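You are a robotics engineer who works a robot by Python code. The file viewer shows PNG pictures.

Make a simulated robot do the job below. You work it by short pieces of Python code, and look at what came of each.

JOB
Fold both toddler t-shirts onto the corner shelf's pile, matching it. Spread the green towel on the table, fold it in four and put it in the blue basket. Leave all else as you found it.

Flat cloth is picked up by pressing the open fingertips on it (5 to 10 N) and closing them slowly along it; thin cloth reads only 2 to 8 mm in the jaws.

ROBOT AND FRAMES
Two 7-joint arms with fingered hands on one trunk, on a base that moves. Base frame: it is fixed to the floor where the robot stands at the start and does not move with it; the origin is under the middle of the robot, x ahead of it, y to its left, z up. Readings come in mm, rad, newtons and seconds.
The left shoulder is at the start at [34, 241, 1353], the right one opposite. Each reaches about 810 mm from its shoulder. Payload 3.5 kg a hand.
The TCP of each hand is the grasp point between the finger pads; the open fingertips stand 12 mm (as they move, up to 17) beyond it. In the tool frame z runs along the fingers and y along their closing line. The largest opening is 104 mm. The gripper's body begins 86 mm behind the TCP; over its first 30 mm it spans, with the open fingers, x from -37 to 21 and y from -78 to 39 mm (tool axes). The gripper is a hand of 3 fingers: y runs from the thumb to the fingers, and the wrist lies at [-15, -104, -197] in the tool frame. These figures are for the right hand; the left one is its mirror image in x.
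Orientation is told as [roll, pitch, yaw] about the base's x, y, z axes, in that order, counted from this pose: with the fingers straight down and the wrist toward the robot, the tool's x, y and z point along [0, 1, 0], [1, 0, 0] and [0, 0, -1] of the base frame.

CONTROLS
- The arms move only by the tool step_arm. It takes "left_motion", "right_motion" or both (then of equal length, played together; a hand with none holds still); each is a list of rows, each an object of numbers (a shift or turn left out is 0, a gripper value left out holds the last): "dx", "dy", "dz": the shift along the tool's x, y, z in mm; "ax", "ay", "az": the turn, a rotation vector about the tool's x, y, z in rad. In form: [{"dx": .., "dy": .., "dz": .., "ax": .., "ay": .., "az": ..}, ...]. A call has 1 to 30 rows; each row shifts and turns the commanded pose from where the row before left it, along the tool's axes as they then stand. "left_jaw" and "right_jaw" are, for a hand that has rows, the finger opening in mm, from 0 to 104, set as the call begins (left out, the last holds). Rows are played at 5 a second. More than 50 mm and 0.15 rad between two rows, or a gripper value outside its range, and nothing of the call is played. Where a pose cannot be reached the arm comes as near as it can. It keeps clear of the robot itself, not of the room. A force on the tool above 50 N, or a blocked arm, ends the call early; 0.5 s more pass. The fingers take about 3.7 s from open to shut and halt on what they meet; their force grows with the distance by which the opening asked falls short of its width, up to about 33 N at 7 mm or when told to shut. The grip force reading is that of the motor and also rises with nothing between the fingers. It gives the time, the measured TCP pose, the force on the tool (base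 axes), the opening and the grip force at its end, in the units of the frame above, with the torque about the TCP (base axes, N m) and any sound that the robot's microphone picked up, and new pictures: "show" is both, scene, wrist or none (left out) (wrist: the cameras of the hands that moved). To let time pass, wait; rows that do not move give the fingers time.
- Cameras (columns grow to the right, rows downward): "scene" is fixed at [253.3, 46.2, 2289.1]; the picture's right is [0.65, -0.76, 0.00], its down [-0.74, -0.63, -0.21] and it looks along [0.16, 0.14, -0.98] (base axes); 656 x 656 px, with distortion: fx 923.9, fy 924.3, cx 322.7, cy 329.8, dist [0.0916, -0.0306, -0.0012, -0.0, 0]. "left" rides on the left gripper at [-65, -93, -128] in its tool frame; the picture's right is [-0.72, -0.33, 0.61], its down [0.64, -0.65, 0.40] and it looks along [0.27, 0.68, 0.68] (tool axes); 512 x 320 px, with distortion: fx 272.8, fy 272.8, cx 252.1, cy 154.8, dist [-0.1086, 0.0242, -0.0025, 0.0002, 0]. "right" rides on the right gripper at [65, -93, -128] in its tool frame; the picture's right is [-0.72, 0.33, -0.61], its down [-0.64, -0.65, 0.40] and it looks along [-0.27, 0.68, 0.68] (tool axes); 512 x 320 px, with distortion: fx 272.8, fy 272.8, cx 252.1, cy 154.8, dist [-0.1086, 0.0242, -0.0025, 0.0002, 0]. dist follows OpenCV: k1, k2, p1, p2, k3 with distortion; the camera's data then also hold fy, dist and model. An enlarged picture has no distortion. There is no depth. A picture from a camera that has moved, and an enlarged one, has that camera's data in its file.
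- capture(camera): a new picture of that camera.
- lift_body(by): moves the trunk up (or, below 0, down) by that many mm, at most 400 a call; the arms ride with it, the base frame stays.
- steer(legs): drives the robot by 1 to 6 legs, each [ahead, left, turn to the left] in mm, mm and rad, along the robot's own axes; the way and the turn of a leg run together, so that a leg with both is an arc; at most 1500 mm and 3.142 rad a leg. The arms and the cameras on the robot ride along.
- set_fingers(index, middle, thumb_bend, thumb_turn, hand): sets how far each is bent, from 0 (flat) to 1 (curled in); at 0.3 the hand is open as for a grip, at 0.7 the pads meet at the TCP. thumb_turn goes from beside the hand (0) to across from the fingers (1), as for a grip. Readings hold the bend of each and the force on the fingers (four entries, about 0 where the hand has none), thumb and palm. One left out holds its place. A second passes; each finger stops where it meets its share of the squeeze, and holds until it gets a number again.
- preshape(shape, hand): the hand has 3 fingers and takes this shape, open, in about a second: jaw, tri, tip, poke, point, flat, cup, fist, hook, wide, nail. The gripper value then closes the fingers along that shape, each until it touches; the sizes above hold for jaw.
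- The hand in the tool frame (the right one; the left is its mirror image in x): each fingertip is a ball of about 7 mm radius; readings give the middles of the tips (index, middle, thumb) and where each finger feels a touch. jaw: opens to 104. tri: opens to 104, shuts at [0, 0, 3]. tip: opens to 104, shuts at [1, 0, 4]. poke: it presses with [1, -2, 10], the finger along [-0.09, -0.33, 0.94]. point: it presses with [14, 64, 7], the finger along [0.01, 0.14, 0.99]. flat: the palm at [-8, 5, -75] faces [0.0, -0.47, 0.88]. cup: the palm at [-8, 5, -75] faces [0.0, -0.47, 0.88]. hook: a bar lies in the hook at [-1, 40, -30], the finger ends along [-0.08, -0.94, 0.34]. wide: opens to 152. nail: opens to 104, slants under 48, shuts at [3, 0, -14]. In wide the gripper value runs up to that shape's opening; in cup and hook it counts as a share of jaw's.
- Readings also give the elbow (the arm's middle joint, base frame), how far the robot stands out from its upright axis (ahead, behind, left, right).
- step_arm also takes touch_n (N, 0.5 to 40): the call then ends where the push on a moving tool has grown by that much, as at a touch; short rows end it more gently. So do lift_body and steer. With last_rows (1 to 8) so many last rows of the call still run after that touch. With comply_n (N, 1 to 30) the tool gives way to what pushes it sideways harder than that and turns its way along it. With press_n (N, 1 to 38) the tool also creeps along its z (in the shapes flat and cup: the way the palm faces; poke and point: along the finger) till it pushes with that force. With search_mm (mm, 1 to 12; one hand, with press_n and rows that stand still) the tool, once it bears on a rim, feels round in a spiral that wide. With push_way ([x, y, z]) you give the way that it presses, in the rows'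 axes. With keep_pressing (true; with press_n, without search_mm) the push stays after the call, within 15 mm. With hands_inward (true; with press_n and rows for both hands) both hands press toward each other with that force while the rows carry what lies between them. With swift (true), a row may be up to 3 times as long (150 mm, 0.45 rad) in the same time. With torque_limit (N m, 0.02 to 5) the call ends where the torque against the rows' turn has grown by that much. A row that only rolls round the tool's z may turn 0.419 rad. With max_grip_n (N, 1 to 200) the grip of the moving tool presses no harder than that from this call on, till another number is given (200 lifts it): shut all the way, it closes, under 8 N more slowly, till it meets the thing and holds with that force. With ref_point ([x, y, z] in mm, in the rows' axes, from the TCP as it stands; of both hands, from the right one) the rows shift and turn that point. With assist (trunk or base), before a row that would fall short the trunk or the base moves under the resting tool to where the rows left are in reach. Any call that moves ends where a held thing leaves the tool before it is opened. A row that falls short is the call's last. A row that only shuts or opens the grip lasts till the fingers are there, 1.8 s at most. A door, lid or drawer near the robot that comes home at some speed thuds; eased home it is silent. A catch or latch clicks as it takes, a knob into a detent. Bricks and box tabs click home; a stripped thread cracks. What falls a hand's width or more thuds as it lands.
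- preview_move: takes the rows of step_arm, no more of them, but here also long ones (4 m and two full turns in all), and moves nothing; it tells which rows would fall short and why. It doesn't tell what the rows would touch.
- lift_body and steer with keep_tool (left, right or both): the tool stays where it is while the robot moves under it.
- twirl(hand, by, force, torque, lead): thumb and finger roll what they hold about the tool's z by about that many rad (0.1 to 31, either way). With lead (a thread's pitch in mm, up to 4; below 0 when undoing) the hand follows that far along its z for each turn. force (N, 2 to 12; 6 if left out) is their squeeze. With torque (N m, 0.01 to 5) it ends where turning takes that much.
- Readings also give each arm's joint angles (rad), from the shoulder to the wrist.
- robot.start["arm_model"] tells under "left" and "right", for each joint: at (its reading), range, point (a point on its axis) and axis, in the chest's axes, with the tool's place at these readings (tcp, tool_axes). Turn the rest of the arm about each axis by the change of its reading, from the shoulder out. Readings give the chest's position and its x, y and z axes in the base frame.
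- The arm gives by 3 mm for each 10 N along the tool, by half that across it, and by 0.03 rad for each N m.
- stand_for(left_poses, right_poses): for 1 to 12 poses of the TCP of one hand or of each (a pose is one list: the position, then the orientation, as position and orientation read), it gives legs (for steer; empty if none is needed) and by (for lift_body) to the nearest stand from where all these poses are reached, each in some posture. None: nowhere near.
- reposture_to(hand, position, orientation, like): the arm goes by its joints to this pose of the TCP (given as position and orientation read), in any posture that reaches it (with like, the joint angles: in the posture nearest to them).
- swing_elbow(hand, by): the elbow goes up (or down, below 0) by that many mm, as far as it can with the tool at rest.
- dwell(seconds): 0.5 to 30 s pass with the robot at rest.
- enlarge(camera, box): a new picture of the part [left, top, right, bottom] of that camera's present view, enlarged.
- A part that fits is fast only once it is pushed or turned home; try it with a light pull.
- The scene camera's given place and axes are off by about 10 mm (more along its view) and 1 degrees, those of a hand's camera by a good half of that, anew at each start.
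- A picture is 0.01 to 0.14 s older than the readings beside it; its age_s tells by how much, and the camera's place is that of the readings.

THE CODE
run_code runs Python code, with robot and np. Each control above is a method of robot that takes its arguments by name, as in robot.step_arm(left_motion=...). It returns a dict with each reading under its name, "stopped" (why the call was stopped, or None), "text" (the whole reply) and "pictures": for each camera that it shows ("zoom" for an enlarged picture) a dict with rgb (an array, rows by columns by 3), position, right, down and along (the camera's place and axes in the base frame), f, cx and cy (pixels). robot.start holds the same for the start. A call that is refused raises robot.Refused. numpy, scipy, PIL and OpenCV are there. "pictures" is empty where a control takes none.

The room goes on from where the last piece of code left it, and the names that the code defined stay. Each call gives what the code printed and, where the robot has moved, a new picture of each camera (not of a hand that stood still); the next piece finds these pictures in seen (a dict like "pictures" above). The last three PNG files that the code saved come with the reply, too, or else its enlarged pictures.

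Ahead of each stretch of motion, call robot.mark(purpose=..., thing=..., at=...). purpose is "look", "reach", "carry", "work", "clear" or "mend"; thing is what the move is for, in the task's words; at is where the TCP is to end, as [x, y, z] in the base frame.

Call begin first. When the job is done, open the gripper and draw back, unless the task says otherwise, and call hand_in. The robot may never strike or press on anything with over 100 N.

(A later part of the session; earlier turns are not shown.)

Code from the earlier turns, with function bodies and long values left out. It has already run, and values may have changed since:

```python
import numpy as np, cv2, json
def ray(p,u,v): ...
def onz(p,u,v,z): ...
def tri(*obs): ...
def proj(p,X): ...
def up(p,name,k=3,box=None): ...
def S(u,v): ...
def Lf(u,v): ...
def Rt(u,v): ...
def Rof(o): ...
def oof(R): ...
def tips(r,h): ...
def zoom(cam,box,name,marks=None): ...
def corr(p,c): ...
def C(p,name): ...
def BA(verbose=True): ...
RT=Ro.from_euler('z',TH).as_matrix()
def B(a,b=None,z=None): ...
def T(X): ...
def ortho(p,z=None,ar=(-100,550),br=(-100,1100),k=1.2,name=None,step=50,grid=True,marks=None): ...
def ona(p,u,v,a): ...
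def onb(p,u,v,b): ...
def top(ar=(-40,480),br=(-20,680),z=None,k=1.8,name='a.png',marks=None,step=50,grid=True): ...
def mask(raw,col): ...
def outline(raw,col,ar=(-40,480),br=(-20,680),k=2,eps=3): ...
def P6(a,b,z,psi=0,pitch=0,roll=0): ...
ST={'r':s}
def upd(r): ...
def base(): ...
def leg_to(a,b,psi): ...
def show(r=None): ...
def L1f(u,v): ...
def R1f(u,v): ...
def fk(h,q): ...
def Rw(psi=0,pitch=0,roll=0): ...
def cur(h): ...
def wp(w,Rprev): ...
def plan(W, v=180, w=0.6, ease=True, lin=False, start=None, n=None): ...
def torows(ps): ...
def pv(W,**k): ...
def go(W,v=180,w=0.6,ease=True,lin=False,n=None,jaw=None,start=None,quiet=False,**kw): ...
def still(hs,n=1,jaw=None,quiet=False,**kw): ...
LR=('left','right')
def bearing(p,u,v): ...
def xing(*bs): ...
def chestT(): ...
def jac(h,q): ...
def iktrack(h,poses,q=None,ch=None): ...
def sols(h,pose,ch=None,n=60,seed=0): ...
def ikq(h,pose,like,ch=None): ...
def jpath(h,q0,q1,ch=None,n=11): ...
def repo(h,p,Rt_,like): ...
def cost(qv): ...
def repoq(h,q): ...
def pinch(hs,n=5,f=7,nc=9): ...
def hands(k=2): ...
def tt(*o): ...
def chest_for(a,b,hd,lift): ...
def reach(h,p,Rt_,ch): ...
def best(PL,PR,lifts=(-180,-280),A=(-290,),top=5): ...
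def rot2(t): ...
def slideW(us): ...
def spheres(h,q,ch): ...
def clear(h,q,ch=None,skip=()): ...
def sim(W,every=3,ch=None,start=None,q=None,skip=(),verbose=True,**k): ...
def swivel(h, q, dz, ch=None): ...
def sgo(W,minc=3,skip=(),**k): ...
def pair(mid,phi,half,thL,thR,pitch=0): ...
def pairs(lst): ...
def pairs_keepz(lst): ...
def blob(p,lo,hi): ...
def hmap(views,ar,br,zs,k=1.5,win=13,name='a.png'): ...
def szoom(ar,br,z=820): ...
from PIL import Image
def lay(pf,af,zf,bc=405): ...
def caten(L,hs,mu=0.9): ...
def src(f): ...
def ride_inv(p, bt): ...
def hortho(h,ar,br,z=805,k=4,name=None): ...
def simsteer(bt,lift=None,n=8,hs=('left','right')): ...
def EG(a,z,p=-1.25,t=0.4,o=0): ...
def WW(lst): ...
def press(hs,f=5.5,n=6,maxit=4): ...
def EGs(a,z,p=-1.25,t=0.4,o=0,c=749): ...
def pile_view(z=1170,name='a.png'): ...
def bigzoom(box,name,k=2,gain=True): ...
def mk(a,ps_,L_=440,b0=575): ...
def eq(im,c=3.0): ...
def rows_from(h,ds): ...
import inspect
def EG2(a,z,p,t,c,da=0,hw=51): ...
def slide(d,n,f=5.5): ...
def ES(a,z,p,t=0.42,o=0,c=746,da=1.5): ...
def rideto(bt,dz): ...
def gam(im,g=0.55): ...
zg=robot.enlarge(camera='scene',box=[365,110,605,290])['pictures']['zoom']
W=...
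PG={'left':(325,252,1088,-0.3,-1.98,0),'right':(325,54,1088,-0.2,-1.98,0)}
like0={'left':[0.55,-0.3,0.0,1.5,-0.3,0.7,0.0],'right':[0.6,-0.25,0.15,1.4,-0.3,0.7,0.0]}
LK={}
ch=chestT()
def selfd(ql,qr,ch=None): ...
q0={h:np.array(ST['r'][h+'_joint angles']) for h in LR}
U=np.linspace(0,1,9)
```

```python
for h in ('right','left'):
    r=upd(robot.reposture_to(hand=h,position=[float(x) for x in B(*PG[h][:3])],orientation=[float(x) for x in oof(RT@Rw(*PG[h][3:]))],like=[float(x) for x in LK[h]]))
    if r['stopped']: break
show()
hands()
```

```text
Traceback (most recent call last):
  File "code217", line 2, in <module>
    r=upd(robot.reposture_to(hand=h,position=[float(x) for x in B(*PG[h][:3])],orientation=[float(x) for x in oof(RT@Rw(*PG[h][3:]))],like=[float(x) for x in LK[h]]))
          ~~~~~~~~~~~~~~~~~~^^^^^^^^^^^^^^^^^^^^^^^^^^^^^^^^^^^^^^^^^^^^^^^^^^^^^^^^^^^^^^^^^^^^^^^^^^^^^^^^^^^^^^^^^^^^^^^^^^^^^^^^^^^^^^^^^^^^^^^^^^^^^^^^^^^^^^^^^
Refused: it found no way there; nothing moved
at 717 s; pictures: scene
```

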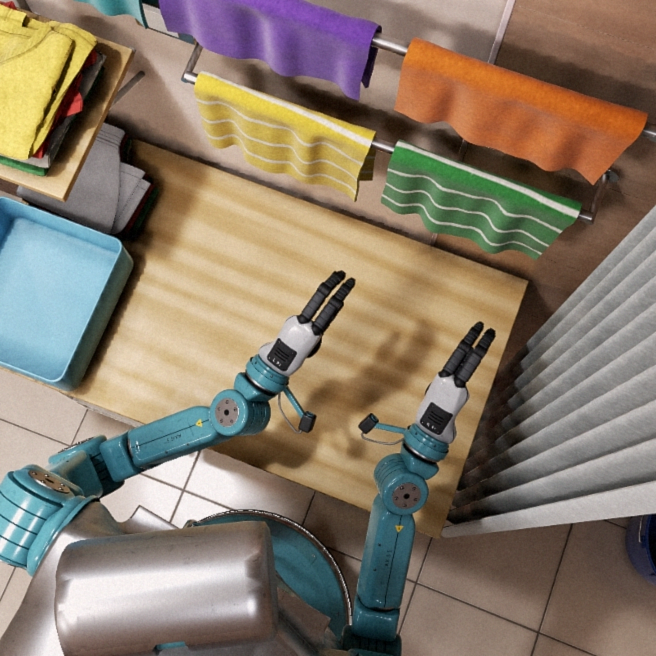

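```python
def family(h,pose,q,n=14,step=0.12,ch=None):
    ch=ch or chestT(); P=(np.array(pose[:3],float),Rw(*pose[3:])); out=[]; q=np.array(q,float); prev=None
    for i in range(n):
        o=iktrack(h,[P]*2,q,ch)[-1]; q=o[0]; out.append(o)
        J=jac(h,q)[3]; v=np.linalg.svd(J)[2][-1]
        if prev is None: v=v*np.sign(v[1])
        elif v@prev<0: v=-v
        prev=v; q=q+step*v
    return out
FM={}
for h in LR:
    FM[h]=family(h,PG[h],LK[h],step=0.16,n=10)
    for o in FM[h]: print(h,o[0].round(2),o[1].round(),round(o[2]),clear(h,o[0]))
print({k:v for k,v in ST['r'].items() if 'stand' in k or 'out' in k})
```

```text
left [ 0.49 -0.32 -0.07  1.37 -0.29  0.9   0.02] [-70. 393. 899.] 0 (30, 'fore', 'table')
left [ 0.5  -0.26 -0.14  1.37 -0.18  0.89 -0.05] [-65. 406. 896.] 0 (28, 'fore', 'table')
left [ 0.51 -0.21 -0.21  1.37 -0.06  0.88 -0.13] [-60. 419. 893.] 0 (26, 'fore', 'table')
left [ 0.52 -0.16 -0.28  1.37  0.05  0.88 -0.2 ] [-54. 432. 892.] 0 (25, 'fore', 'table')
left [ 0.53 -0.11 -0.34  1.37  0.16  0.89 -0.27] [-47. 444. 892.] 0 (25, 'fore', 'table')
left [ 0.55 -0.06 -0.41  1.37  0.28  0.9  -0.35] [-40. 456. 893.] 0 (25, 'fore', 'table')
left [ 0.58 -0.01 -0.48  1.37  0.39  0.92 -0.42] [-32. 468. 895.] 0 (27, 'fore', 'table')
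left [ 0.61  0.04 -0.56  1.37  0.5   0.95 -0.48] [-24. 480. 898.] 0 (30, 'fore', 'table')
left [ 0.64  0.09 -0.63  1.37  0.6   0.98 -0.55] [-15. 491. 903.] 0 (33, 'fore', 'table')
left [ 0.67  0.13 -0.71  1.37  0.71  1.02 -0.61] [ -5. 502. 908.] 0 (37, 'fore', 'table')
right [ 0.57 -0.32  0.1   1.29 -0.31  0.94 -0.06] [-93. 101. 909.] 0 (37, 'fore', 'table')
right [ 0.57 -0.27  0.02  1.29 -0.2   0.93 -0.12] [-94.  88. 905.] 0 (34, 'fore', 'table')
right [ 0.57 -0.22 -0.05  1.29 -0.08  0.92 -0.19] [-94.  74. 902.] 0 (32, 'fore', 'table')
right [ 0.57 -0.16 -0.12  1.29  0.03  0.92 -0.26] [-94.  61. 900.] 0 (30, 'fore', 'table')
right [ 0.58 -0.11 -0.19  1.29  0.14  0.92 -0.33] [-93.  47. 899.] 0 (29, 'fore', 'table')
right [ 0.59 -0.06 -0.27  1.29  0.25  0.93 -0.4 ] [-92.  34. 899.] 0 (30, 'fore', 'table')
right [ 0.61 -0.01 -0.34  1.29  0.37  0.95 -0.47] [-90.  20. 901.] 0 (31, 'fore', 'table')
right [ 0.63  0.04 -0.42  1.29  0.48  0.97 -0.54] [-88.   6. 903.] 0 (25, 'fore', 'curtain')
right [ 0.65  0.09 -0.5   1.29  0.58  1.   -0.6 ] [-84.  -7. 907.] 0 (15, 'fore', 'curtain')
right [ 0.68  0.14 -0.58  1.29  0.69  1.04 -0.65] [-81. -20. 912.] 0 (4, 'fore', 'curtain')
{'stands out': [590.0, 240.0, 360.0, 300.0]}
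at 717 s; pictures: none, as the robot has not moved
```

```python
def repo(h,pose,like):
    try:
        return upd(robot.reposture_to(hand=h,position=[float(x) for x in B(*pose[:3])],orientation=[float(x) for x in oof(RT@Rw(*pose[3:]))],like=[float(x) for x in like]))
    except robot.Refused as e:
        print(h,'refused',e); return None
ok={}
for h,idx in (('right',(3,4,5,6)),('left',(5,7,9))):
    for i in idx:
        r=repo(h,PG[h],FM[h][i][0])
        if r: ok[h]=i; break
    if h not in ok or r['stopped']: break
print(ok); show()
hands()
```

```text
right refused it found no way there; nothing moved
right refused it found no way there; nothing moved
right refused it found no way there; nothing moved
right refused it found no way there; nothing moved
{}
t 717.4 stop: None base [-284.589  281.278   -0.152] chest [-228.  271. 1164.]
  left [ 254.8  262.5 1042. ] rpy [ 0.009 -1.351 -0.312] F [-9.  -4.4 -1.5] gap 58.9 grip 0.0 elb [-102.  544.  869.] q [ 0.3   0.22 -0.66  2.13 -1.27 -0.58  1.26]
  right [ 255.    65.3 1042.1] rpy [-0.    -1.351 -0.197] F [0.4 0.3 0.3] gap 58.1 grip 0.0 elb [-206.   46.  861.] q [ 0.19 -0.04 -0.35  2.09 -1.33 -0.36  1.12]
at 717 s; pictures: scene, h.png
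```

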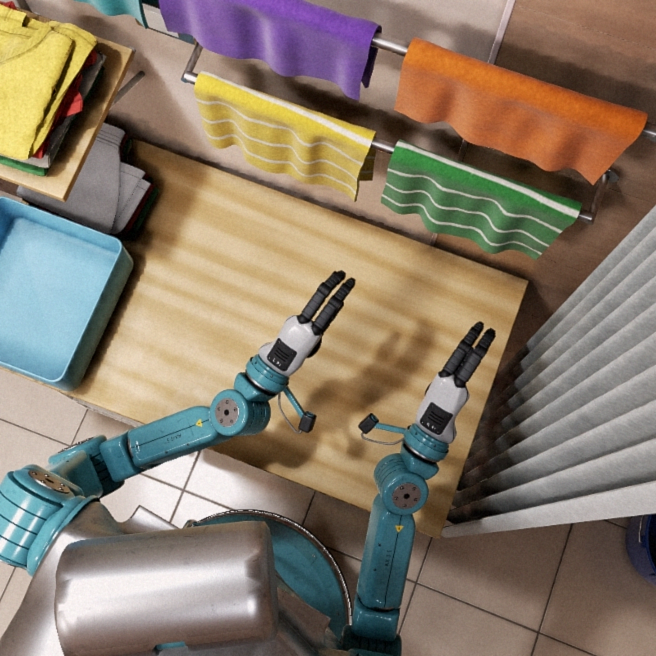

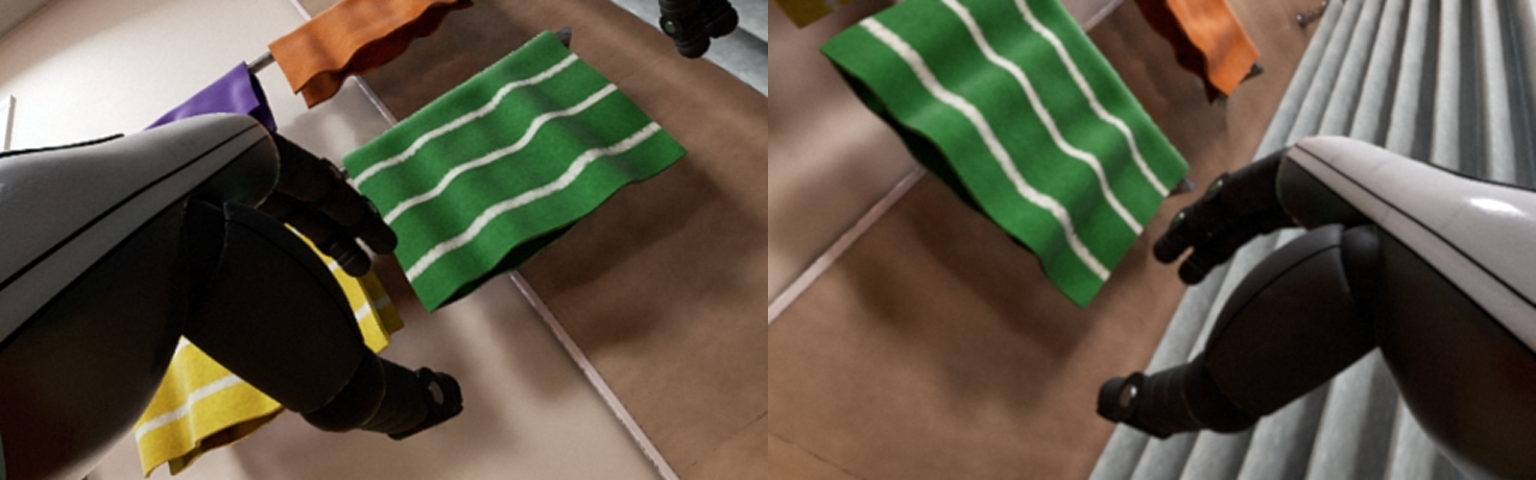

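```python
W={'left':[(275,240,1045,-0.8,-1.2,0),(300,238,1072,-0.7,-1.6,0),(325,250,1088,-0.5,-1.98,0)],'right':[(280,72,1045,0.15,-1.2,0),(302,60,1072,0.08,-1.6,0),(325,48,1088,-0.05,-1.98,0)]}
res=sim(W,every=1,skip=('towelG',))
print([selfd(a[0],b[0])[0] for a,b in zip(res['left'][0],res['right'][0])])
```

```text
left min clearance (-30, 'elbow', 'basket') row 4 of 13 max err 0 end q [ 0.52 -0.37  0.08  1.35 -0.58  0.97  0.42] elb [-65. 382. 906.]
   0 [ 255.  263. 1042.] elb [-101.  544.  869.] q [ 0.31  0.22 -0.66  2.13 -1.27 -0.58  1.26] err 0 0.0 (43, 'fore', 'table')
   1 [ 256.  259. 1042.] elb [-93. 554. 872.] q [ 0.33  0.26 -0.66  2.14 -1.17 -0.55  1.24] err 0 0.0 (44, 'fore', 'table')
   2 [ 260.  252. 1042.] elb [-74. 575. 883.] q [ 0.39  0.34 -0.66  2.14 -0.98 -0.51  1.2 ] err 0 0.0 (24, 'elbow', 'basket')
   3 [ 265.  247. 1043.] elb [-52. 597. 898.] q [ 0.47  0.43 -0.68  2.13 -0.81 -0.46  1.2 ] err 0 0.0 (-7, 'elbow', 'basket')
   4 [ 269.  242. 1044.] elb [-31. 618. 918.] q [ 0.55  0.52 -0.71  2.11 -0.67 -0.39  1.22] err 0 0.0 (-30, 'elbow', 'basket')
   5 [ 275.  240. 1045.] elb [-12. 637. 940.] q [ 0.65  0.6  -0.74  2.06 -0.54 -0.3   1.26] err 0 0.0 (-25, 'elbow', 'basket')
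   6 [ 281.  239. 1049.] elb [-35. 605. 910.] q [ 0.53  0.46 -0.6   2.   -0.7  -0.15  1.27] err 0 0.0 (-23, 'elbow', 'basket')
   7 [ 288.  239. 1058.] elb [-62. 554. 883.] q [ 0.43  0.25 -0.43  1.93 -0.84  0.04  1.24] err 0 0.0 (30, 'elbow', 'basket')
   8 [ 295.  238. 1067.] elb [-83. 495. 872.] q [ 0.38  0.03 -0.27  1.85 -0.91  0.26  1.14] err 0 0.0 (32, 'fore', 'table')
   9 [ 302.  238. 1074.] elb [-93. 445. 875.] q [ 0.37 -0.15 -0.14  1.75 -0.89  0.46  0.99] err 0 0.0 (29, 'fore', 'table')
   10 [ 309.  240. 1079.] elb [-94. 411. 884.] q [ 0.39 -0.27 -0.04  1.66 -0.84  0.63  0.82] err 0 0.0 (31, 'fore', 'table')
   11 [ 315.  243. 1083.] elb [-87. 388. 895.] q [ 0.43 -0.36  0.05  1.55 -0.78  0.78  0.68] err 0 0.0 (34, 'fore', 'table')
   12 [ 322.  248. 1087.] elb [-72. 388. 900.] q [ 0.48 -0.35  0.05  1.42 -0.61  0.89  0.48] err 0 0.0 (33, 'fore', 'table')
   13 [ 325.  250. 1088.] elb [-65. 382. 906.] q [ 0.52 -0.37  0.08  1.35 -0.58  0.97  0.42] err 0 0.0 (35, 'fore', 'table')
right min clearance (4, 'fore', 'curtain') row 5 of 13 max err 0 end q [ 0.6  -0.37  0.27  1.3  -0.6   0.99  0.3 ] elb [-86. 110. 916.]
   0 [ 255.   65. 1042.] elb [-207.   47.  861.] q [ 0.19 -0.04 -0.35  2.09 -1.33 -0.36  1.12] err 0 0.0 (79, 'wrist', 'curtain')
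   1 [ 258.   67. 1042.] elb [-202.   32.  861.] q [ 0.21  0.01 -0.36  2.1  -1.2  -0.37  1.04] err 0 0.0 (72, 'wrist', 'curtain')
   2 [ 263.   70. 1042.] elb [-192.   -2.  864.] q [ 0.27  0.12 -0.39  2.11 -0.98 -0.42  0.95] err 0 0.0 (59, 'wrist', 'curtain')
   3 [ 268.   71. 1043.] elb [-181.  -37.  873.] q [ 0.33  0.23 -0.42  2.12 -0.8  -0.45  0.93] err 0 0.0 (43, 'fore', 'curtain')
   4 [ 274.   72. 1044.] elb [-170.  -69.  885.] q [ 0.39  0.33 -0.45  2.11 -0.65 -0.47  0.93] err 0 0.0 (24, 'fore', 'curtain')
   5 [ 280.   72. 1045.] elb [-159.  -98.  900.] q [ 0.45  0.43 -0.48  2.1  -0.51 -0.46  0.94] err 0 0.0 (4, 'fore', 'curtain')
   6 [ 285.   71. 1049.] elb [-166.  -64.  884.] q [ 0.39  0.31 -0.39  2.03 -0.67 -0.29  0.98] err 0 0.0 (9, 'fore', 'curtain')
   7 [ 291.   67. 1058.] elb [-169.  -13.  871.] q [ 0.35  0.13 -0.26  1.96 -0.83 -0.07  0.99] err 0 0.0 (14, 'wrist', 'curtain')
   8 [ 298.   63. 1067.] elb [-162.   47.  870.] q [ 0.34 -0.09 -0.09  1.87 -0.93  0.19  0.94] err 0 0.0 (15, 'wrist', 'curtain')
   9 [ 304.   59. 1074.] elb [-147.   92.  881.] q [ 0.37 -0.26  0.06  1.77 -0.93  0.43  0.81] err 0 0.0 (16, 'wrist', 'curtain')
   10 [ 310.   56. 1079.] elb [-131.  116.  894.] q [ 0.42 -0.36  0.17  1.66 -0.87  0.62  0.67] err 0 0.0 (20, 'wrist', 'curtain')
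   11 [ 316.   53. 1083.] elb [-116.  109.  898.] q [ 0.48 -0.34  0.17  1.53 -0.68  0.73  0.46] err 0 0.0 (22, 'wrist', 'curtain')
   12 [ 322.   50. 1087.] elb [-97. 112. 910.] q [ 0.56 -0.37  0.24  1.39 -0.62  0.9   0.35] err 0 0.0 (25, 'wrist', 'curtain')
   13 [ 325.   48. 1088.] elb [-86. 110. 916.] q [ 0.6  -0.37  0.27  1.3  -0.6   0.99  0.3 ] err 0 0.0 (26, 'wrist', 'curtain')
[44, 52, 71, 94, 120, 148, 140, 130, 119, 107, 95, 84, 75, 71]
at 717 s; pictures: none, as the robot has not moved
```

```python
def jpath(qt,n=12):
    ch=chestT(); out={}
    for h,q1 in qt.items():
        q0=np.array(ST['r'][h+'_joint angles']); ps=[]
        wt=np.ones(n); wt[0]=wt[-1]=.5; U=np.r_[0,np.cumsum(wt)/wt.sum()]
        for u in U:
            p,Rr,_,_=fk(h,q0+(np.array(q1)-q0)*u); ps.append((ch[1]@p+ch[0],ch[1]@Rr))
        dp=cur(h)[0]-ps[0][0]; ps=[cur(h)]+[(p+dp*(1-u),R) for (p,R),u in zip(ps[1:],U[1:])]
        out[h]=ps
    return out
PG={'left':(325,250,1088,-0.45,-1.98,0),'right':(325,50,1088,-0.1,-1.98,0)}
QT={'left':iktrack('left',[(np.array(PG['left'][:3],float),Rw(*PG['left'][3:]))]*3,FM['left'][5][0])[-1][0],'right':iktrack('right',[(np.array(PG['right'][:3],float),Rw(*PG['right'][3:]))]*3,FM['right'][3][0])[-1][0]}
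JP=jpath(QT)
O_={h:iktrack(h,JP[h]) for h in LR}
for h in LR:
    print(h,QT[h].round(2))
    for (p,R),o in zip(JP[h],O_[h]): print('  ',p.round(),o[0].round(2),o[1].round(),clear(h,o[0],skip=('towelG',)))
print([selfd(a[0],b[0])[0] for a,b in zip(O_['left'],O_['right'])])
rw={h+'_motion':torows(JP[h]) for h in LR}
print(max(np.linalg.norm([x['ax'],x['ay'],x['az']]) for v in rw.values() for x in v))
print(robot.preview_move(**rw)['text'])
```

```text
left [ 0.59  0.02 -0.46  1.36  0.3   0.9  -0.19]
   [ 255.  263. 1042.] [ 0.31  0.22 -0.66  2.13 -1.27 -0.58  1.26] [-101.  544.  869.] (43, 'fore', 'table')
   [ 259.  248. 1032.] [ 0.34  0.24 -0.68  2.1  -1.2  -0.55  1.22] [-91. 548. 872.] (41, 'fore', 'table')
   [ 265.  221. 1015.] [ 0.41  0.28 -0.72  2.03 -1.11 -0.48  1.19] [-71. 555. 880.] (35, 'elbow', 'basket')
   [ 267.  198. 1004.] [ 0.47  0.29 -0.75  1.96 -1.08 -0.38  1.22] [-56. 557. 886.] (24, 'elbow', 'basket')
   [ 268.  180. 1000.] [ 0.48  0.27 -0.73  1.89 -1.16 -0.24  1.29] [-51. 549. 887.] (27, 'elbow', 'basket')
   [ 268.  167. 1002.] [ 0.39  0.09 -0.52  1.82 -1.38  0.08  1.37] [-80. 504. 872.] (26, 'fore', 'table')
   [ 270.  159. 1010.] [ 0.34 -0.11 -0.32  1.75 -1.32  0.39  1.18] [-101.  452.  871.] (24, 'fore', 'table')
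   [ 273.  159. 1023.] [ 0.35 -0.19 -0.24  1.68 -1.19  0.54  1.01] [-100.  431.  876.] (25, 'fore', 'table')
   [ 280.  166. 1039.] [ 0.38 -0.26 -0.15  1.61 -1.08  0.67  0.88] [-96. 412. 883.] (27, 'fore', 'table')
   [ 290.  180. 1056.] [ 0.41 -0.32 -0.06  1.54 -0.98  0.79  0.75] [-91. 394. 891.] (30, 'fore', 'table')
   [ 302.  203. 1072.] [ 0.45 -0.39  0.04  1.47 -0.88  0.89  0.63] [-84. 378. 901.] (35, 'fore', 'table')
   [ 317.  233. 1084.] [ 0.49 -0.38  0.07  1.39 -0.67  0.94  0.45] [-74. 378. 905.] (35, 'fore', 'table')
   [ 325.  250. 1088.] [ 0.51 -0.38  0.08  1.36 -0.57  0.96  0.36] [-68. 378. 907.] (36, 'fore', 'table')
right [ 0.58 -0.1  -0.15  1.3   0.05  0.9  -0.15]
   [ 255.   65. 1042.] [ 0.19 -0.04 -0.35  2.09 -1.33 -0.36  1.12] [-207.   47.  861.] (79, 'wrist', 'curtain')
   [ 265.   76. 1036.] [ 0.22 -0.01 -0.36  2.05 -1.28 -0.34  1.09] [-199.   36.  861.] (77, 'wrist', 'curtain')
   [ 281.   95. 1027.] [ 0.28  0.03 -0.39  1.98 -1.23 -0.27  1.09] [-186.   22.  864.] (71, 'fore', 'table')
   [ 294.  112. 1021.] [ 0.31  0.03 -0.37  1.91 -1.28 -0.16  1.15] [-175.   21.  866.] (62, 'fore', 'table')
   [ 303.  125. 1021.] [ 0.29 -0.14 -0.21  1.84 -1.41  0.13  1.17] [-172.   69.  869.] (57, 'fore', 'table')
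   [ 311.  134. 1024.] [ 0.32 -0.25 -0.1   1.77 -1.33  0.34  1.02] [-162.   97.  877.] (53, 'fore', 'table')
   [ 316.  138. 1031.] [ 0.35 -0.3  -0.03  1.69 -1.23  0.48  0.89] [-150.  107.  884.] (47, 'fore', 'table')
   [ 320.  135. 1041.] [ 0.4  -0.34  0.04  1.62 -1.14  0.6   0.78] [-138.  115.  890.] (44, 'fore', 'table')
   [ 323.  127. 1053.] [ 0.44 -0.38  0.11  1.55 -1.05  0.72  0.67] [-125.  122.  898.] (42, 'fore', 'table')
   [ 325.  112. 1065.] [ 0.48 -0.37  0.14  1.48 -0.89  0.79  0.54] [-115.  118.  902.] (40, 'fore', 'table')
   [ 326.   92. 1076.] [ 0.53 -0.37  0.17  1.41 -0.74  0.86  0.4 ] [-104.  114.  906.] (39, 'fore', 'table')
   [ 326.   65. 1085.] [ 0.57 -0.36  0.2   1.34 -0.58  0.93  0.26] [-94. 110. 911.] (37, 'wrist', 'curtain')
   [ 325.   50. 1088.] [ 0.59 -0.38  0.25  1.3  -0.55  0.98  0.21] [-88. 113. 915.] (35, 'wrist', 'curtain')
[44, 40, 35, 32, 31, 23, 20, 26, 36, 39, 44, 54, 61]
0.16163506350855145
every row is in reach
left fingertips at the last pose, as now bent (base frame): [[589.0, 275.0, 1123.0], [591.0, 292.0, 1123.0], [618.0, 277.0, 1053.0]]
right fingertips at the last pose, as now bent (base frame): [[654.0, 93.0, 1122.0], [658.0, 77.0, 1123.0], [683.0, 94.0, 1053.0]]
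at 717 s; pictures: scene
```

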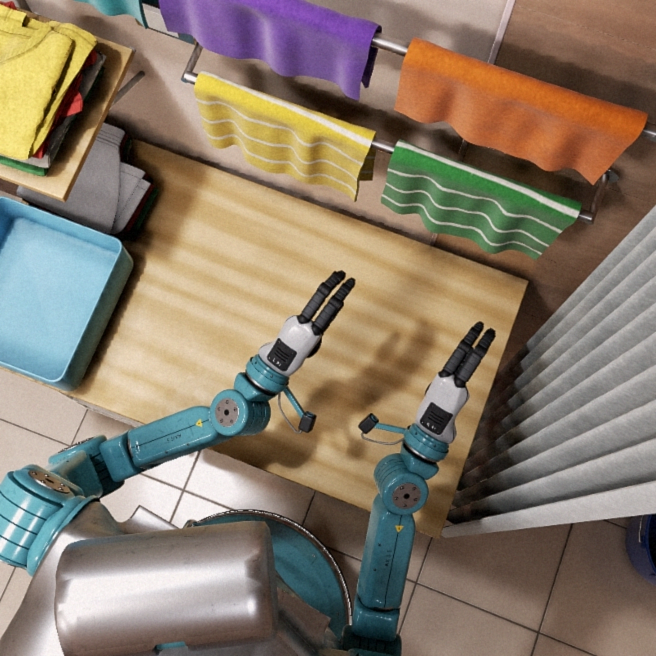

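```python
for pl,pr,pp in [(-0.35,-0.35,-1.95),(-0.4,-0.42,-1.95),(-0.45,-0.5,-1.95),(-0.4,-0.42,-2.05)]:
    W={'left':[(290,258,1068,pl,-1.65,0),(325,256,1088,pl,pp,0),(390,237,1090,pl,pp,0),(385,237,1125,pl,pp,0)],'right':[(290,62,1068,pr,-1.65,0),(325,60,1088,pr,pp,0),(390,42,1090,pr,pp,0),(385,42,1125,pr,pp,0)]}
    print(pl,pr,pp); res=sim(W,verbose=False,skip=('towelG',))
    print(min(selfd(a[0],b[0]) for a,b in zip(res['left'][0],res['right'][0])))
```

```text
-0.35 -0.35 -1.95
left min clearance (13, 'thumb', 'towelY') row 10 of 10 max err 0 end q [ 0.93  0.14 -0.84  1.16 -2.23 -1.02  2.58] elb [ 52. 494. 957.]
right min clearance (9, 'fore', 'curtain') row 10 of 10 max err 0 end q [ 0.91  0.05 -0.61  1.03 -2.32 -1.07  2.34] elb [-24.  -2. 956.]
(37, 'cam', 'cam')
-0.4 -0.42 -1.95
left min clearance (8, 'elbow', 'basket') row 5 of 10 max err 0 end q [ 0.94  0.16 -0.85  1.16 -2.24 -1.01  2.64] elb [ 54. 499. 960.]
right min clearance (17, 'elbow', 'curtain') row 10 of 10 max err 0 end q [ 0.92  0.01 -0.59  1.   -2.34 -1.1   2.28] elb [-22.   8. 957.]
(41, 'cam', 'cam')
-0.45 -0.5 -1.95
left min clearance (-1, 'elbow', 'basket') row 5 of 10 max err 0 end q [ 0.95  0.18 -0.87  1.16 -2.25 -1.01  2.71] elb [ 56. 504. 962.]
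right min clearance (22, 'elbow', 'curtain') row 10 of 10 max err 0 end q [ 0.93 -0.03 -0.56  0.96 -2.35 -1.14  2.21] elb [-18.  20. 961.]
(35, 'cam', 'wrist')
-0.4 -0.42 -2.05
left min clearance (8, 'elbow', 'basket') row 5 of 11 max err 0 end q [ 1.    0.11 -0.88  0.98 -2.31 -1.18  2.74] elb [ 62. 481. 971.]
right min clearance (10, 'elbow', 'curtain') row 11 of 11 max err 0 end q [ 0.99 -0.01 -0.62  0.81 -2.4  -1.26  2.39] elb [ -7.  13. 975.]
(41, 'cam', 'cam')
at 717 s; pictures: none, as the robot has not moved
```

```python
pl,pr,pp=-0.3,-0.45,-1.95
r=sgo({'left':[(287,260,1066,pl,-1.65,0),(322,257,1088,pl,pp,0)],'right':[(287,64,1066,-0.38,-1.65,0),(322,62,1088,pr,pp,0)]},v=120,w=0.45)
print([clear(h,np.array(r[h+'_joint angles']),skip=('towelG',)) for h in LR])
hands()
```

```text
left min clearance (23, 'elbow', 'basket') row 6 of 9 max err 0 end q [ 0.72  0.23 -0.85  1.43 -2.23 -1.05  2.41] elb [  7. 527. 918.]
right min clearance (33, 'fore', 'table') row 7 of 9 max err 0 end q [ 0.69  0.04 -0.61  1.27 -2.36 -1.12  2.15] elb [-75.   7. 911.]
t 719.7 stop: None base [-284.589  281.278   -0.152] chest [-228.  271. 1164.]
  left [ 322.1  256.9 1087.6] rpy [-3.128 -1.19   2.826] F [-12.1  -6.7  -2.2] gap 58.9 grip 0.0 elb [  9. 529. 920.] q [ 0.74  0.24 -0.87  1.43 -2.21 -1.07  2.41]
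  right [ 321.9   62.7 1087.7] rpy [-3.138 -1.192  2.686] F [0.9 0.1 1.1] gap 58.1 grip 0.1 elb [-63. -16. 923.] q [ 0.76  0.13 -0.78  1.27 -2.17 -1.22  2.06]
[(36, 'elbow', 'basket'), (13, 'fore', 'curtain')]
at 720 s; pictures: scene, right, left, h.png
```

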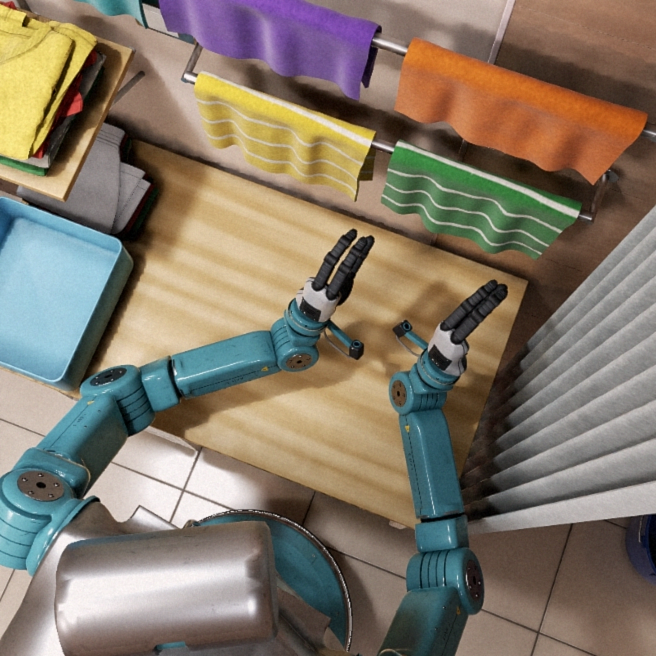

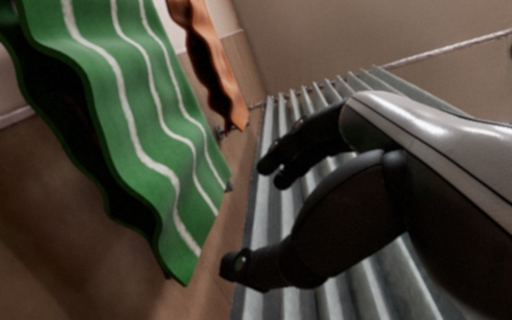

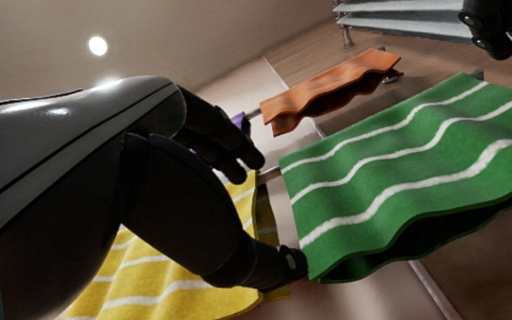

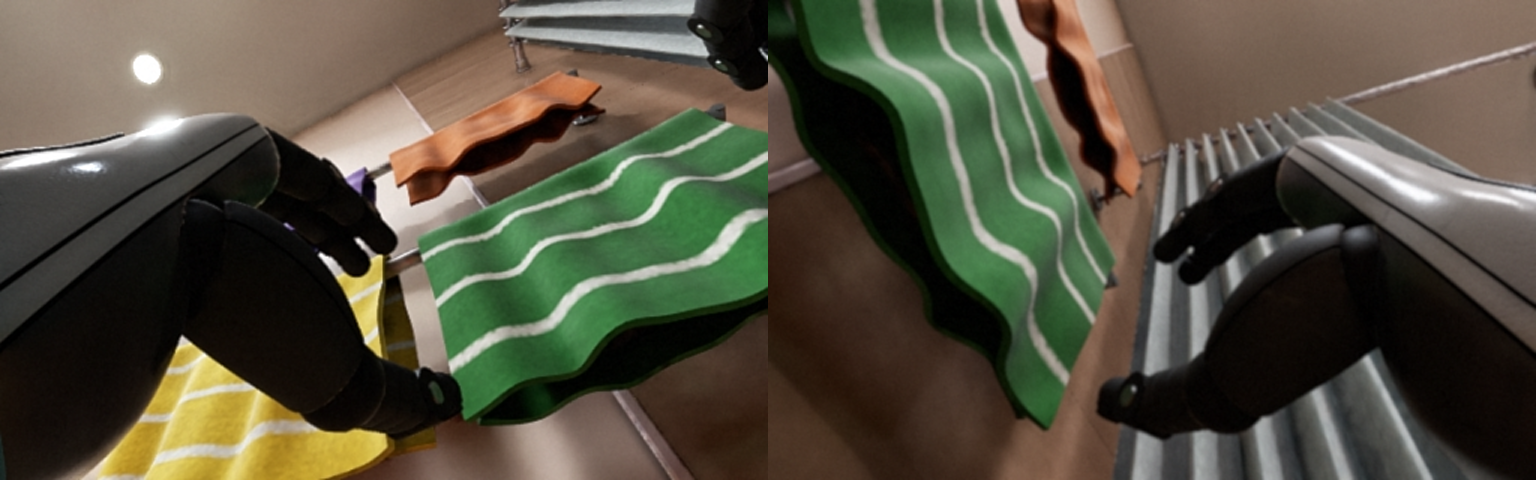

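```python
pl_=robot.capture(camera='left')['pictures']['left'];pr_=robot.capture(camera='right')['pictures']['right']
zl=robot.enlarge(camera='left',box=[280,170,512,315])['pictures']['zoom']; Image.fromarray(gam(zl['rgb'],.5)).resize((1024,640),Image.LANCZOS).save('a.png')
zr=robot.enlarge(camera='right',box=[20,130,260,300])['pictures']['zoom']; Image.fromarray(gam(zr['rgb'],.5)).resize((1024,640),Image.LANCZOS).save('b.png')
ims=[]
for z in (1076,1090):
    ims.append(np.hstack([gam(ortho(C(p,n),z=z,ar=(360,450),br=(0,280),k=3,step=10),.5) for p,n in ((pl_,'left'),(pr_,'right'))]))
Image.fromarray(np.vstack(ims)).save('c.png')
```

```text
at 720 s; pictures: a.png, b.png, c.png
```

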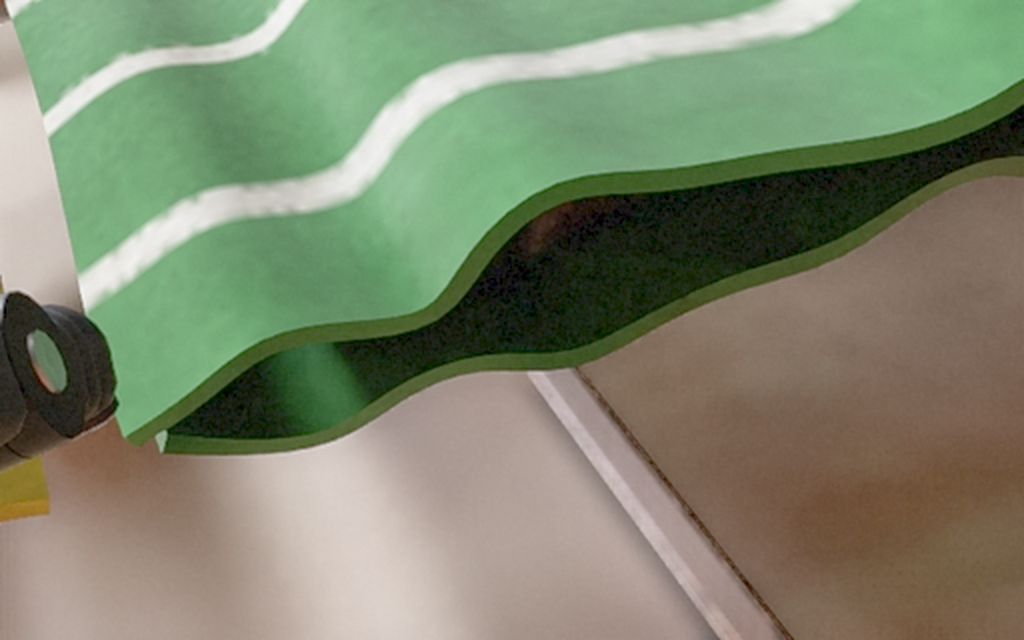

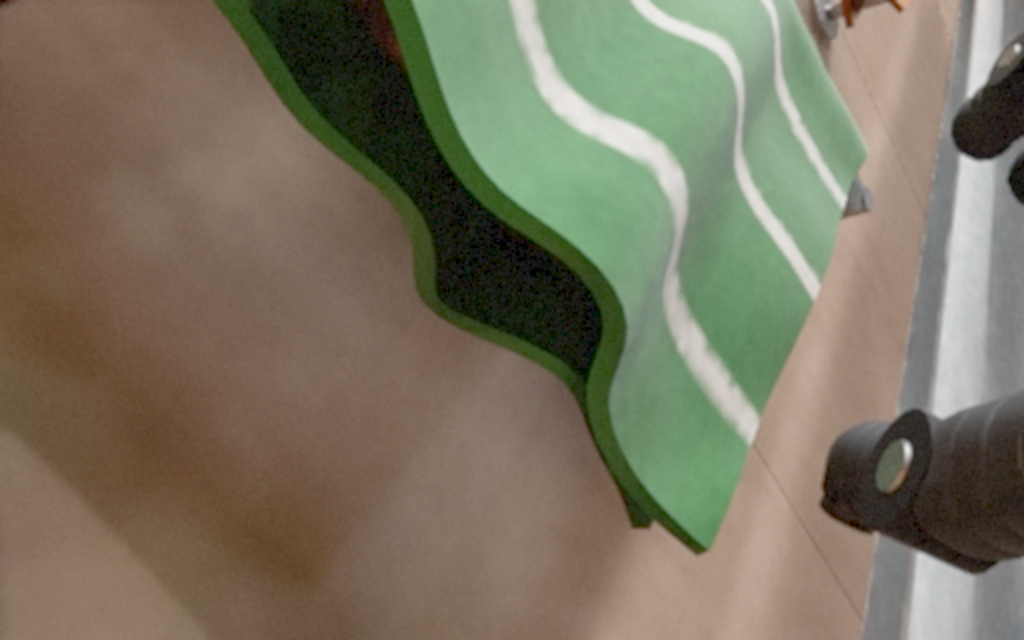

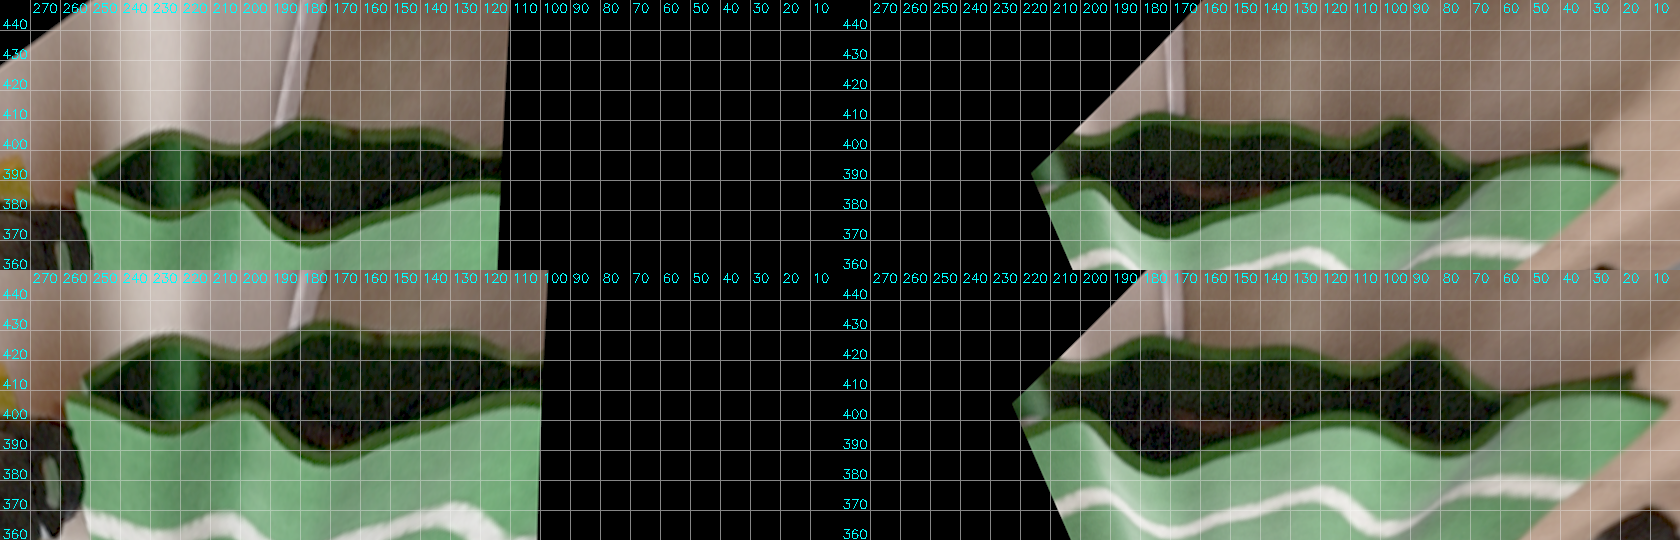

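```python
r=ST['r']; print(r['left_fingertips'],r['right_fingertips'])
def TH_(h,tip,psi,p,y=None):
    t=np.array(ST['r'][h+'_fingertips'][2],float)
    if y is not None: t=np.array([0,y,3.])
    x=np.array(tip,float)-Rw(psi,p,0)@t
    return (*x,psi,p,0)
Wa={'left':[TH_('left',(370,234,1058),pl,pp),TH_('left',(397,226,1060),pl,pp)],'right':[TH_('right',(370,88,1058),pr,pp),TH_('right',(395,90,1060),pr,pp)]}
Wb={'left':[TH_('left',x,pl,pp) for x in [(397,226,1088),(396,229,1098),(395,233,1102)]],'right':[TH_('right',x,pr,pp) for x in [(395,90,1090),(394,72,1100),(396,48,1102)]]}
print(np.round(Wa['left'],1),np.round(Wb['right'],1))
res=sim({h:Wa[h]+Wb[h] for h in LR},every=2,skip=('towelG',),v=60)
print(min(selfd(a[0],b[0]) for a,b in zip(res['left'][0],res['right'][0])))
```

```text
[[-5.9, 37.5, 4.1], [11.7, 36.5, 4.5], [-0.1, -37.9, 2.5]] [[5.7, 37.8, 4.1], [-10.8, 37.1, 3.3], [-0.4, -38.0, 2.4]]
[[ 354.4  238.9 1092.3   -0.3   -2.     0. ]
 [ 381.4  230.9 1094.3   -0.3   -2.     0. ]] [[ 380.5   97.4 1124.4   -0.4   -2.     0. ]
 [ 379.5   79.4 1134.4   -0.4   -2.     0. ]
 [ 381.5   55.4 1136.4   -0.4   -2.     0. ]]
left min clearance (19, 'thumb', 'towelY') row 13 of 14 max err 0 end q [ 0.93  0.15 -0.84  1.23 -2.18 -1.    2.47] elb [ 50. 495. 956.]
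   0 [ 322.  257. 1088.] elb [ 10. 529. 920.] q [ 0.73  0.24 -0.87  1.43 -2.21 -1.07  2.41] err 0 0.0 (36, 'elbow', 'basket')
   2 [ 332.  250. 1090.] elb [ 17. 519. 925.] q [ 0.77  0.21 -0.88  1.37 -2.21 -1.07  2.42] err 0 0.0 (46, 'elbow', 'basket')
   4 [ 349.  241. 1092.] elb [ 28. 506. 934.] q [ 0.82  0.17 -0.88  1.27 -2.22 -1.09  2.46] err 0 0.0 (53, 'thumb', 'towelY')
   6 [ 373.  233. 1093.] elb [ 43. 487. 949.] q [ 0.9   0.12 -0.89  1.12 -2.22 -1.12  2.53] err 0 0.0 (36, 'thumb', 'towelY')
   8 [ 381.  231. 1102.] elb [ 48. 483. 955.] q [ 0.93  0.11 -0.88  1.09 -2.22 -1.11  2.54] err 0 0.0 (28, 'thumb', 'towelY')
   10 [ 381.  231. 1125.] elb [ 51. 487. 957.] q [ 0.93  0.12 -0.86  1.17 -2.19 -1.04  2.49] err 0 0.0 (21, 'thumb', 'towelY')
   12 [ 380.  235. 1134.] elb [ 51. 492. 957.] q [ 0.93  0.14 -0.85  1.21 -2.18 -1.01  2.47] err 0 0.0 (20, 'thumb', 'towelY')
   14 [ 379.  238. 1136.] elb [ 50. 495. 956.] q [ 0.93  0.15 -0.84  1.23 -2.18 -1.    2.47] err 0 0.0 (19, 'thumb', 'towelY')
right min clearance (5, 'elbow', 'curtain') row 14 of 14 max err 0 end q [ 0.97  0.05 -0.75  1.04 -2.14 -1.16  2.14] elb [-14.  -1. 967.]
   0 [ 322.   63. 1088.] elb [-63. -17. 923.] q [ 0.76  0.13 -0.78  1.27 -2.17 -1.21  2.06] err 0 0.0 (13, 'fore', 'curtain')
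   2 [ 333.   80. 1090.] elb [-51.  -1. 930.] q [ 0.8   0.07 -0.79  1.19 -2.18 -1.23  2.06] err 0 0.0 (27, 'fore', 'curtain')
   4 [ 350.   94. 1092.] elb [-35.  17. 943.] q [ 0.86  0.01 -0.8   1.06 -2.19 -1.26  2.09] err 0 0.0 (33, 'elbow', 'curtain')
   6 [ 373.   97. 1093.] elb [-16.  32. 963.] q [ 0.95 -0.05 -0.8   0.88 -2.19 -1.3   2.17] err 0 0.0 (31, 'elbow', 'curtain')
   8 [ 380.   97. 1103.] elb [-10.  35. 970.] q [ 0.98 -0.06 -0.79  0.85 -2.19 -1.29  2.17] err 0 0.0 (30, 'elbow', 'curtain')
   10 [ 380.   96. 1127.] elb [-10.  27. 970.] q [ 0.98 -0.04 -0.78  0.95 -2.17 -1.22  2.11] err 0 0.0 (24, 'elbow', 'curtain')
   12 [ 380.   73. 1135.] elb [-13.  10. 967.] q [ 0.97  0.02 -0.76  1.03 -2.15 -1.17  2.11] err 0 0.0 (12, 'elbow', 'curtain')
   14 [ 381.   55. 1136.] elb [-14.  -1. 967.] q [ 0.97  0.05 -0.75  1.04 -2.14 -1.16  2.14] err 0 0.0 (5, 'elbow', 'curtain')
(-21, 'cam', 'wrist')
at 720 s; pictures: none, as the robot has not moved
```

```python
r=upd(robot.swing_elbow(hand='right',by=-14)); show()
res=sim({'right':Wa['right']+Wb['right']},verbose=False,skip=('towelG',),v=60)
ql=np.array(ST['r']['left_joint angles']); print([selfd(ql,b[0])[0] for b in res['right'][0]])
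```

```text
t 720.5 stop: None base [-284.589  281.278   -0.152] chest [-228.  271. 1165.]
  left [ 322.2  257.4 1087.2] rpy [-3.128 -1.194  2.828] F [-12.3  -6.6  -2.2] gap 58.9 grip 0.0 elb [  9. 529. 920.] q [ 0.73  0.24 -0.87  1.43 -2.21 -1.07  2.4 ]
  right [ 321.9   62.5 1087.5] rpy [-3.14  -1.194  2.686] F [ 1.3 -0.   1.1] gap 58.1 grip 0.2 elb [-73.   4. 914.] q [ 0.7   0.06 -0.64  1.27 -2.33 -1.14  2.13]
right min clearance (20, 'elbow', 'curtain') row 14 of 14 max err 0 end q [ 0.92 -0.01 -0.6   1.04 -2.3  -1.1   2.19] elb [-20.  15. 959.]
[31, 24, 12, 2, -4, -7, -6, -4, -6, -7, -5, 7, 18, 29, 35]
at 720 s; pictures: scene
```

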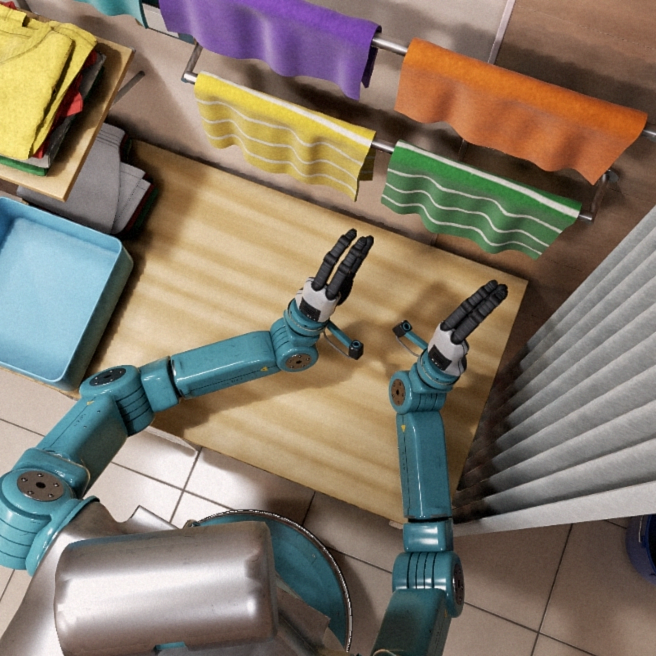

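```python
Ra=[TH_('right',(370,80,1058),-0.35,pp),TH_('right',(395,88,1060),-0.28,pp)]
Rb=[TH_('right',(395,88,1090),-0.28,pp),TH_('right',(394,72,1100),-0.35,pp),TH_('right',(396,48,1102),-0.45,pp)]
res=sim({'right':Ra+Rb},verbose=False,skip=('towelG',),v=60)
print([selfd(ql,b[0]) for b in res['right'][0]]); print([c[0] for c in res['right'][1]])
```

```text
right min clearance (20, 'elbow', 'curtain') row 13 of 13 max err 0 end q [ 0.92 -0.01 -0.61  1.04 -2.3  -1.1   2.19] elb [-20.  15. 959.]
[(31, 'cam', 'wrist'), (27, 'cam', 'wrist'), (22, 'cam', 'wrist'), (18, 'cam', 'wrist'), (16, 'cam', 'wrist'), (17, 'cam', 'wrist'), (19, 'cam', 'wrist'), (20, 'cam', 'wrist'), (18, 'cam', 'wrist'), (18, 'cam', 'wrist'), (22, 'cam', 'wrist'), (27, 'cam', 'wrist'), (32, 'cam', 'wrist'), (35, 'cam', 'wrist')]
[31, 32, 33, 34, 35, 32, 28, 26, 24, 23, 22, 22, 21, 20]
at 720 s; pictures: none, as the robot has not moved
```

```python
r=sgo({'right':Ra},v=70,skip=('towelG',))
print(T(tips(r,'right')[2]).round(1),clear('right',np.array(r['right_joint angles']),skip=('towelG',)))
hands()
p=robot.capture(camera='right')['pictures']['right']
ims=[gam(ortho(C(p,'right'),z=1077,ar=(360,440),br=(10,160),k=6,step=10,marks=[T(tips(r,'right')[2])[:2]]),.5)]
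Image.fromarray(np.vstack(ims)).save('c.png')
```

```text
right min clearance (27, 'elbow', 'curtain') row 6 of 6 max err 0 end q [ 0.91 -0.01 -0.7   0.94 -2.33 -1.17  2.38] elb [-24.  20. 954.]
t 722.1 stop: None base [-284.589  281.278   -0.152] chest [-228.  271. 1164.]
  left [ 322.2  257.2 1087.1] rpy [-3.128 -1.194  2.828] F [-11.7  -7.   -2.6] gap 58.9 grip 0.2 elb [  9. 529. 919.] q [ 0.73  0.24 -0.87  1.43 -2.2  -1.07  2.4 ]
  right [ 379.4   92.6 1094.4] rpy [-3.133 -1.192  2.854] F [0.8 0.2 1.9] gap 58.1 grip 0.0 elb [-22.  14. 956.] q [ 0.92  0.01 -0.75  0.95 -2.27 -1.18  2.36]
[ 394.9   87.6 1060. ] (21, 'elbow', 'curtain')
at 722 s; pictures: scene, right, h.png, c.png
```

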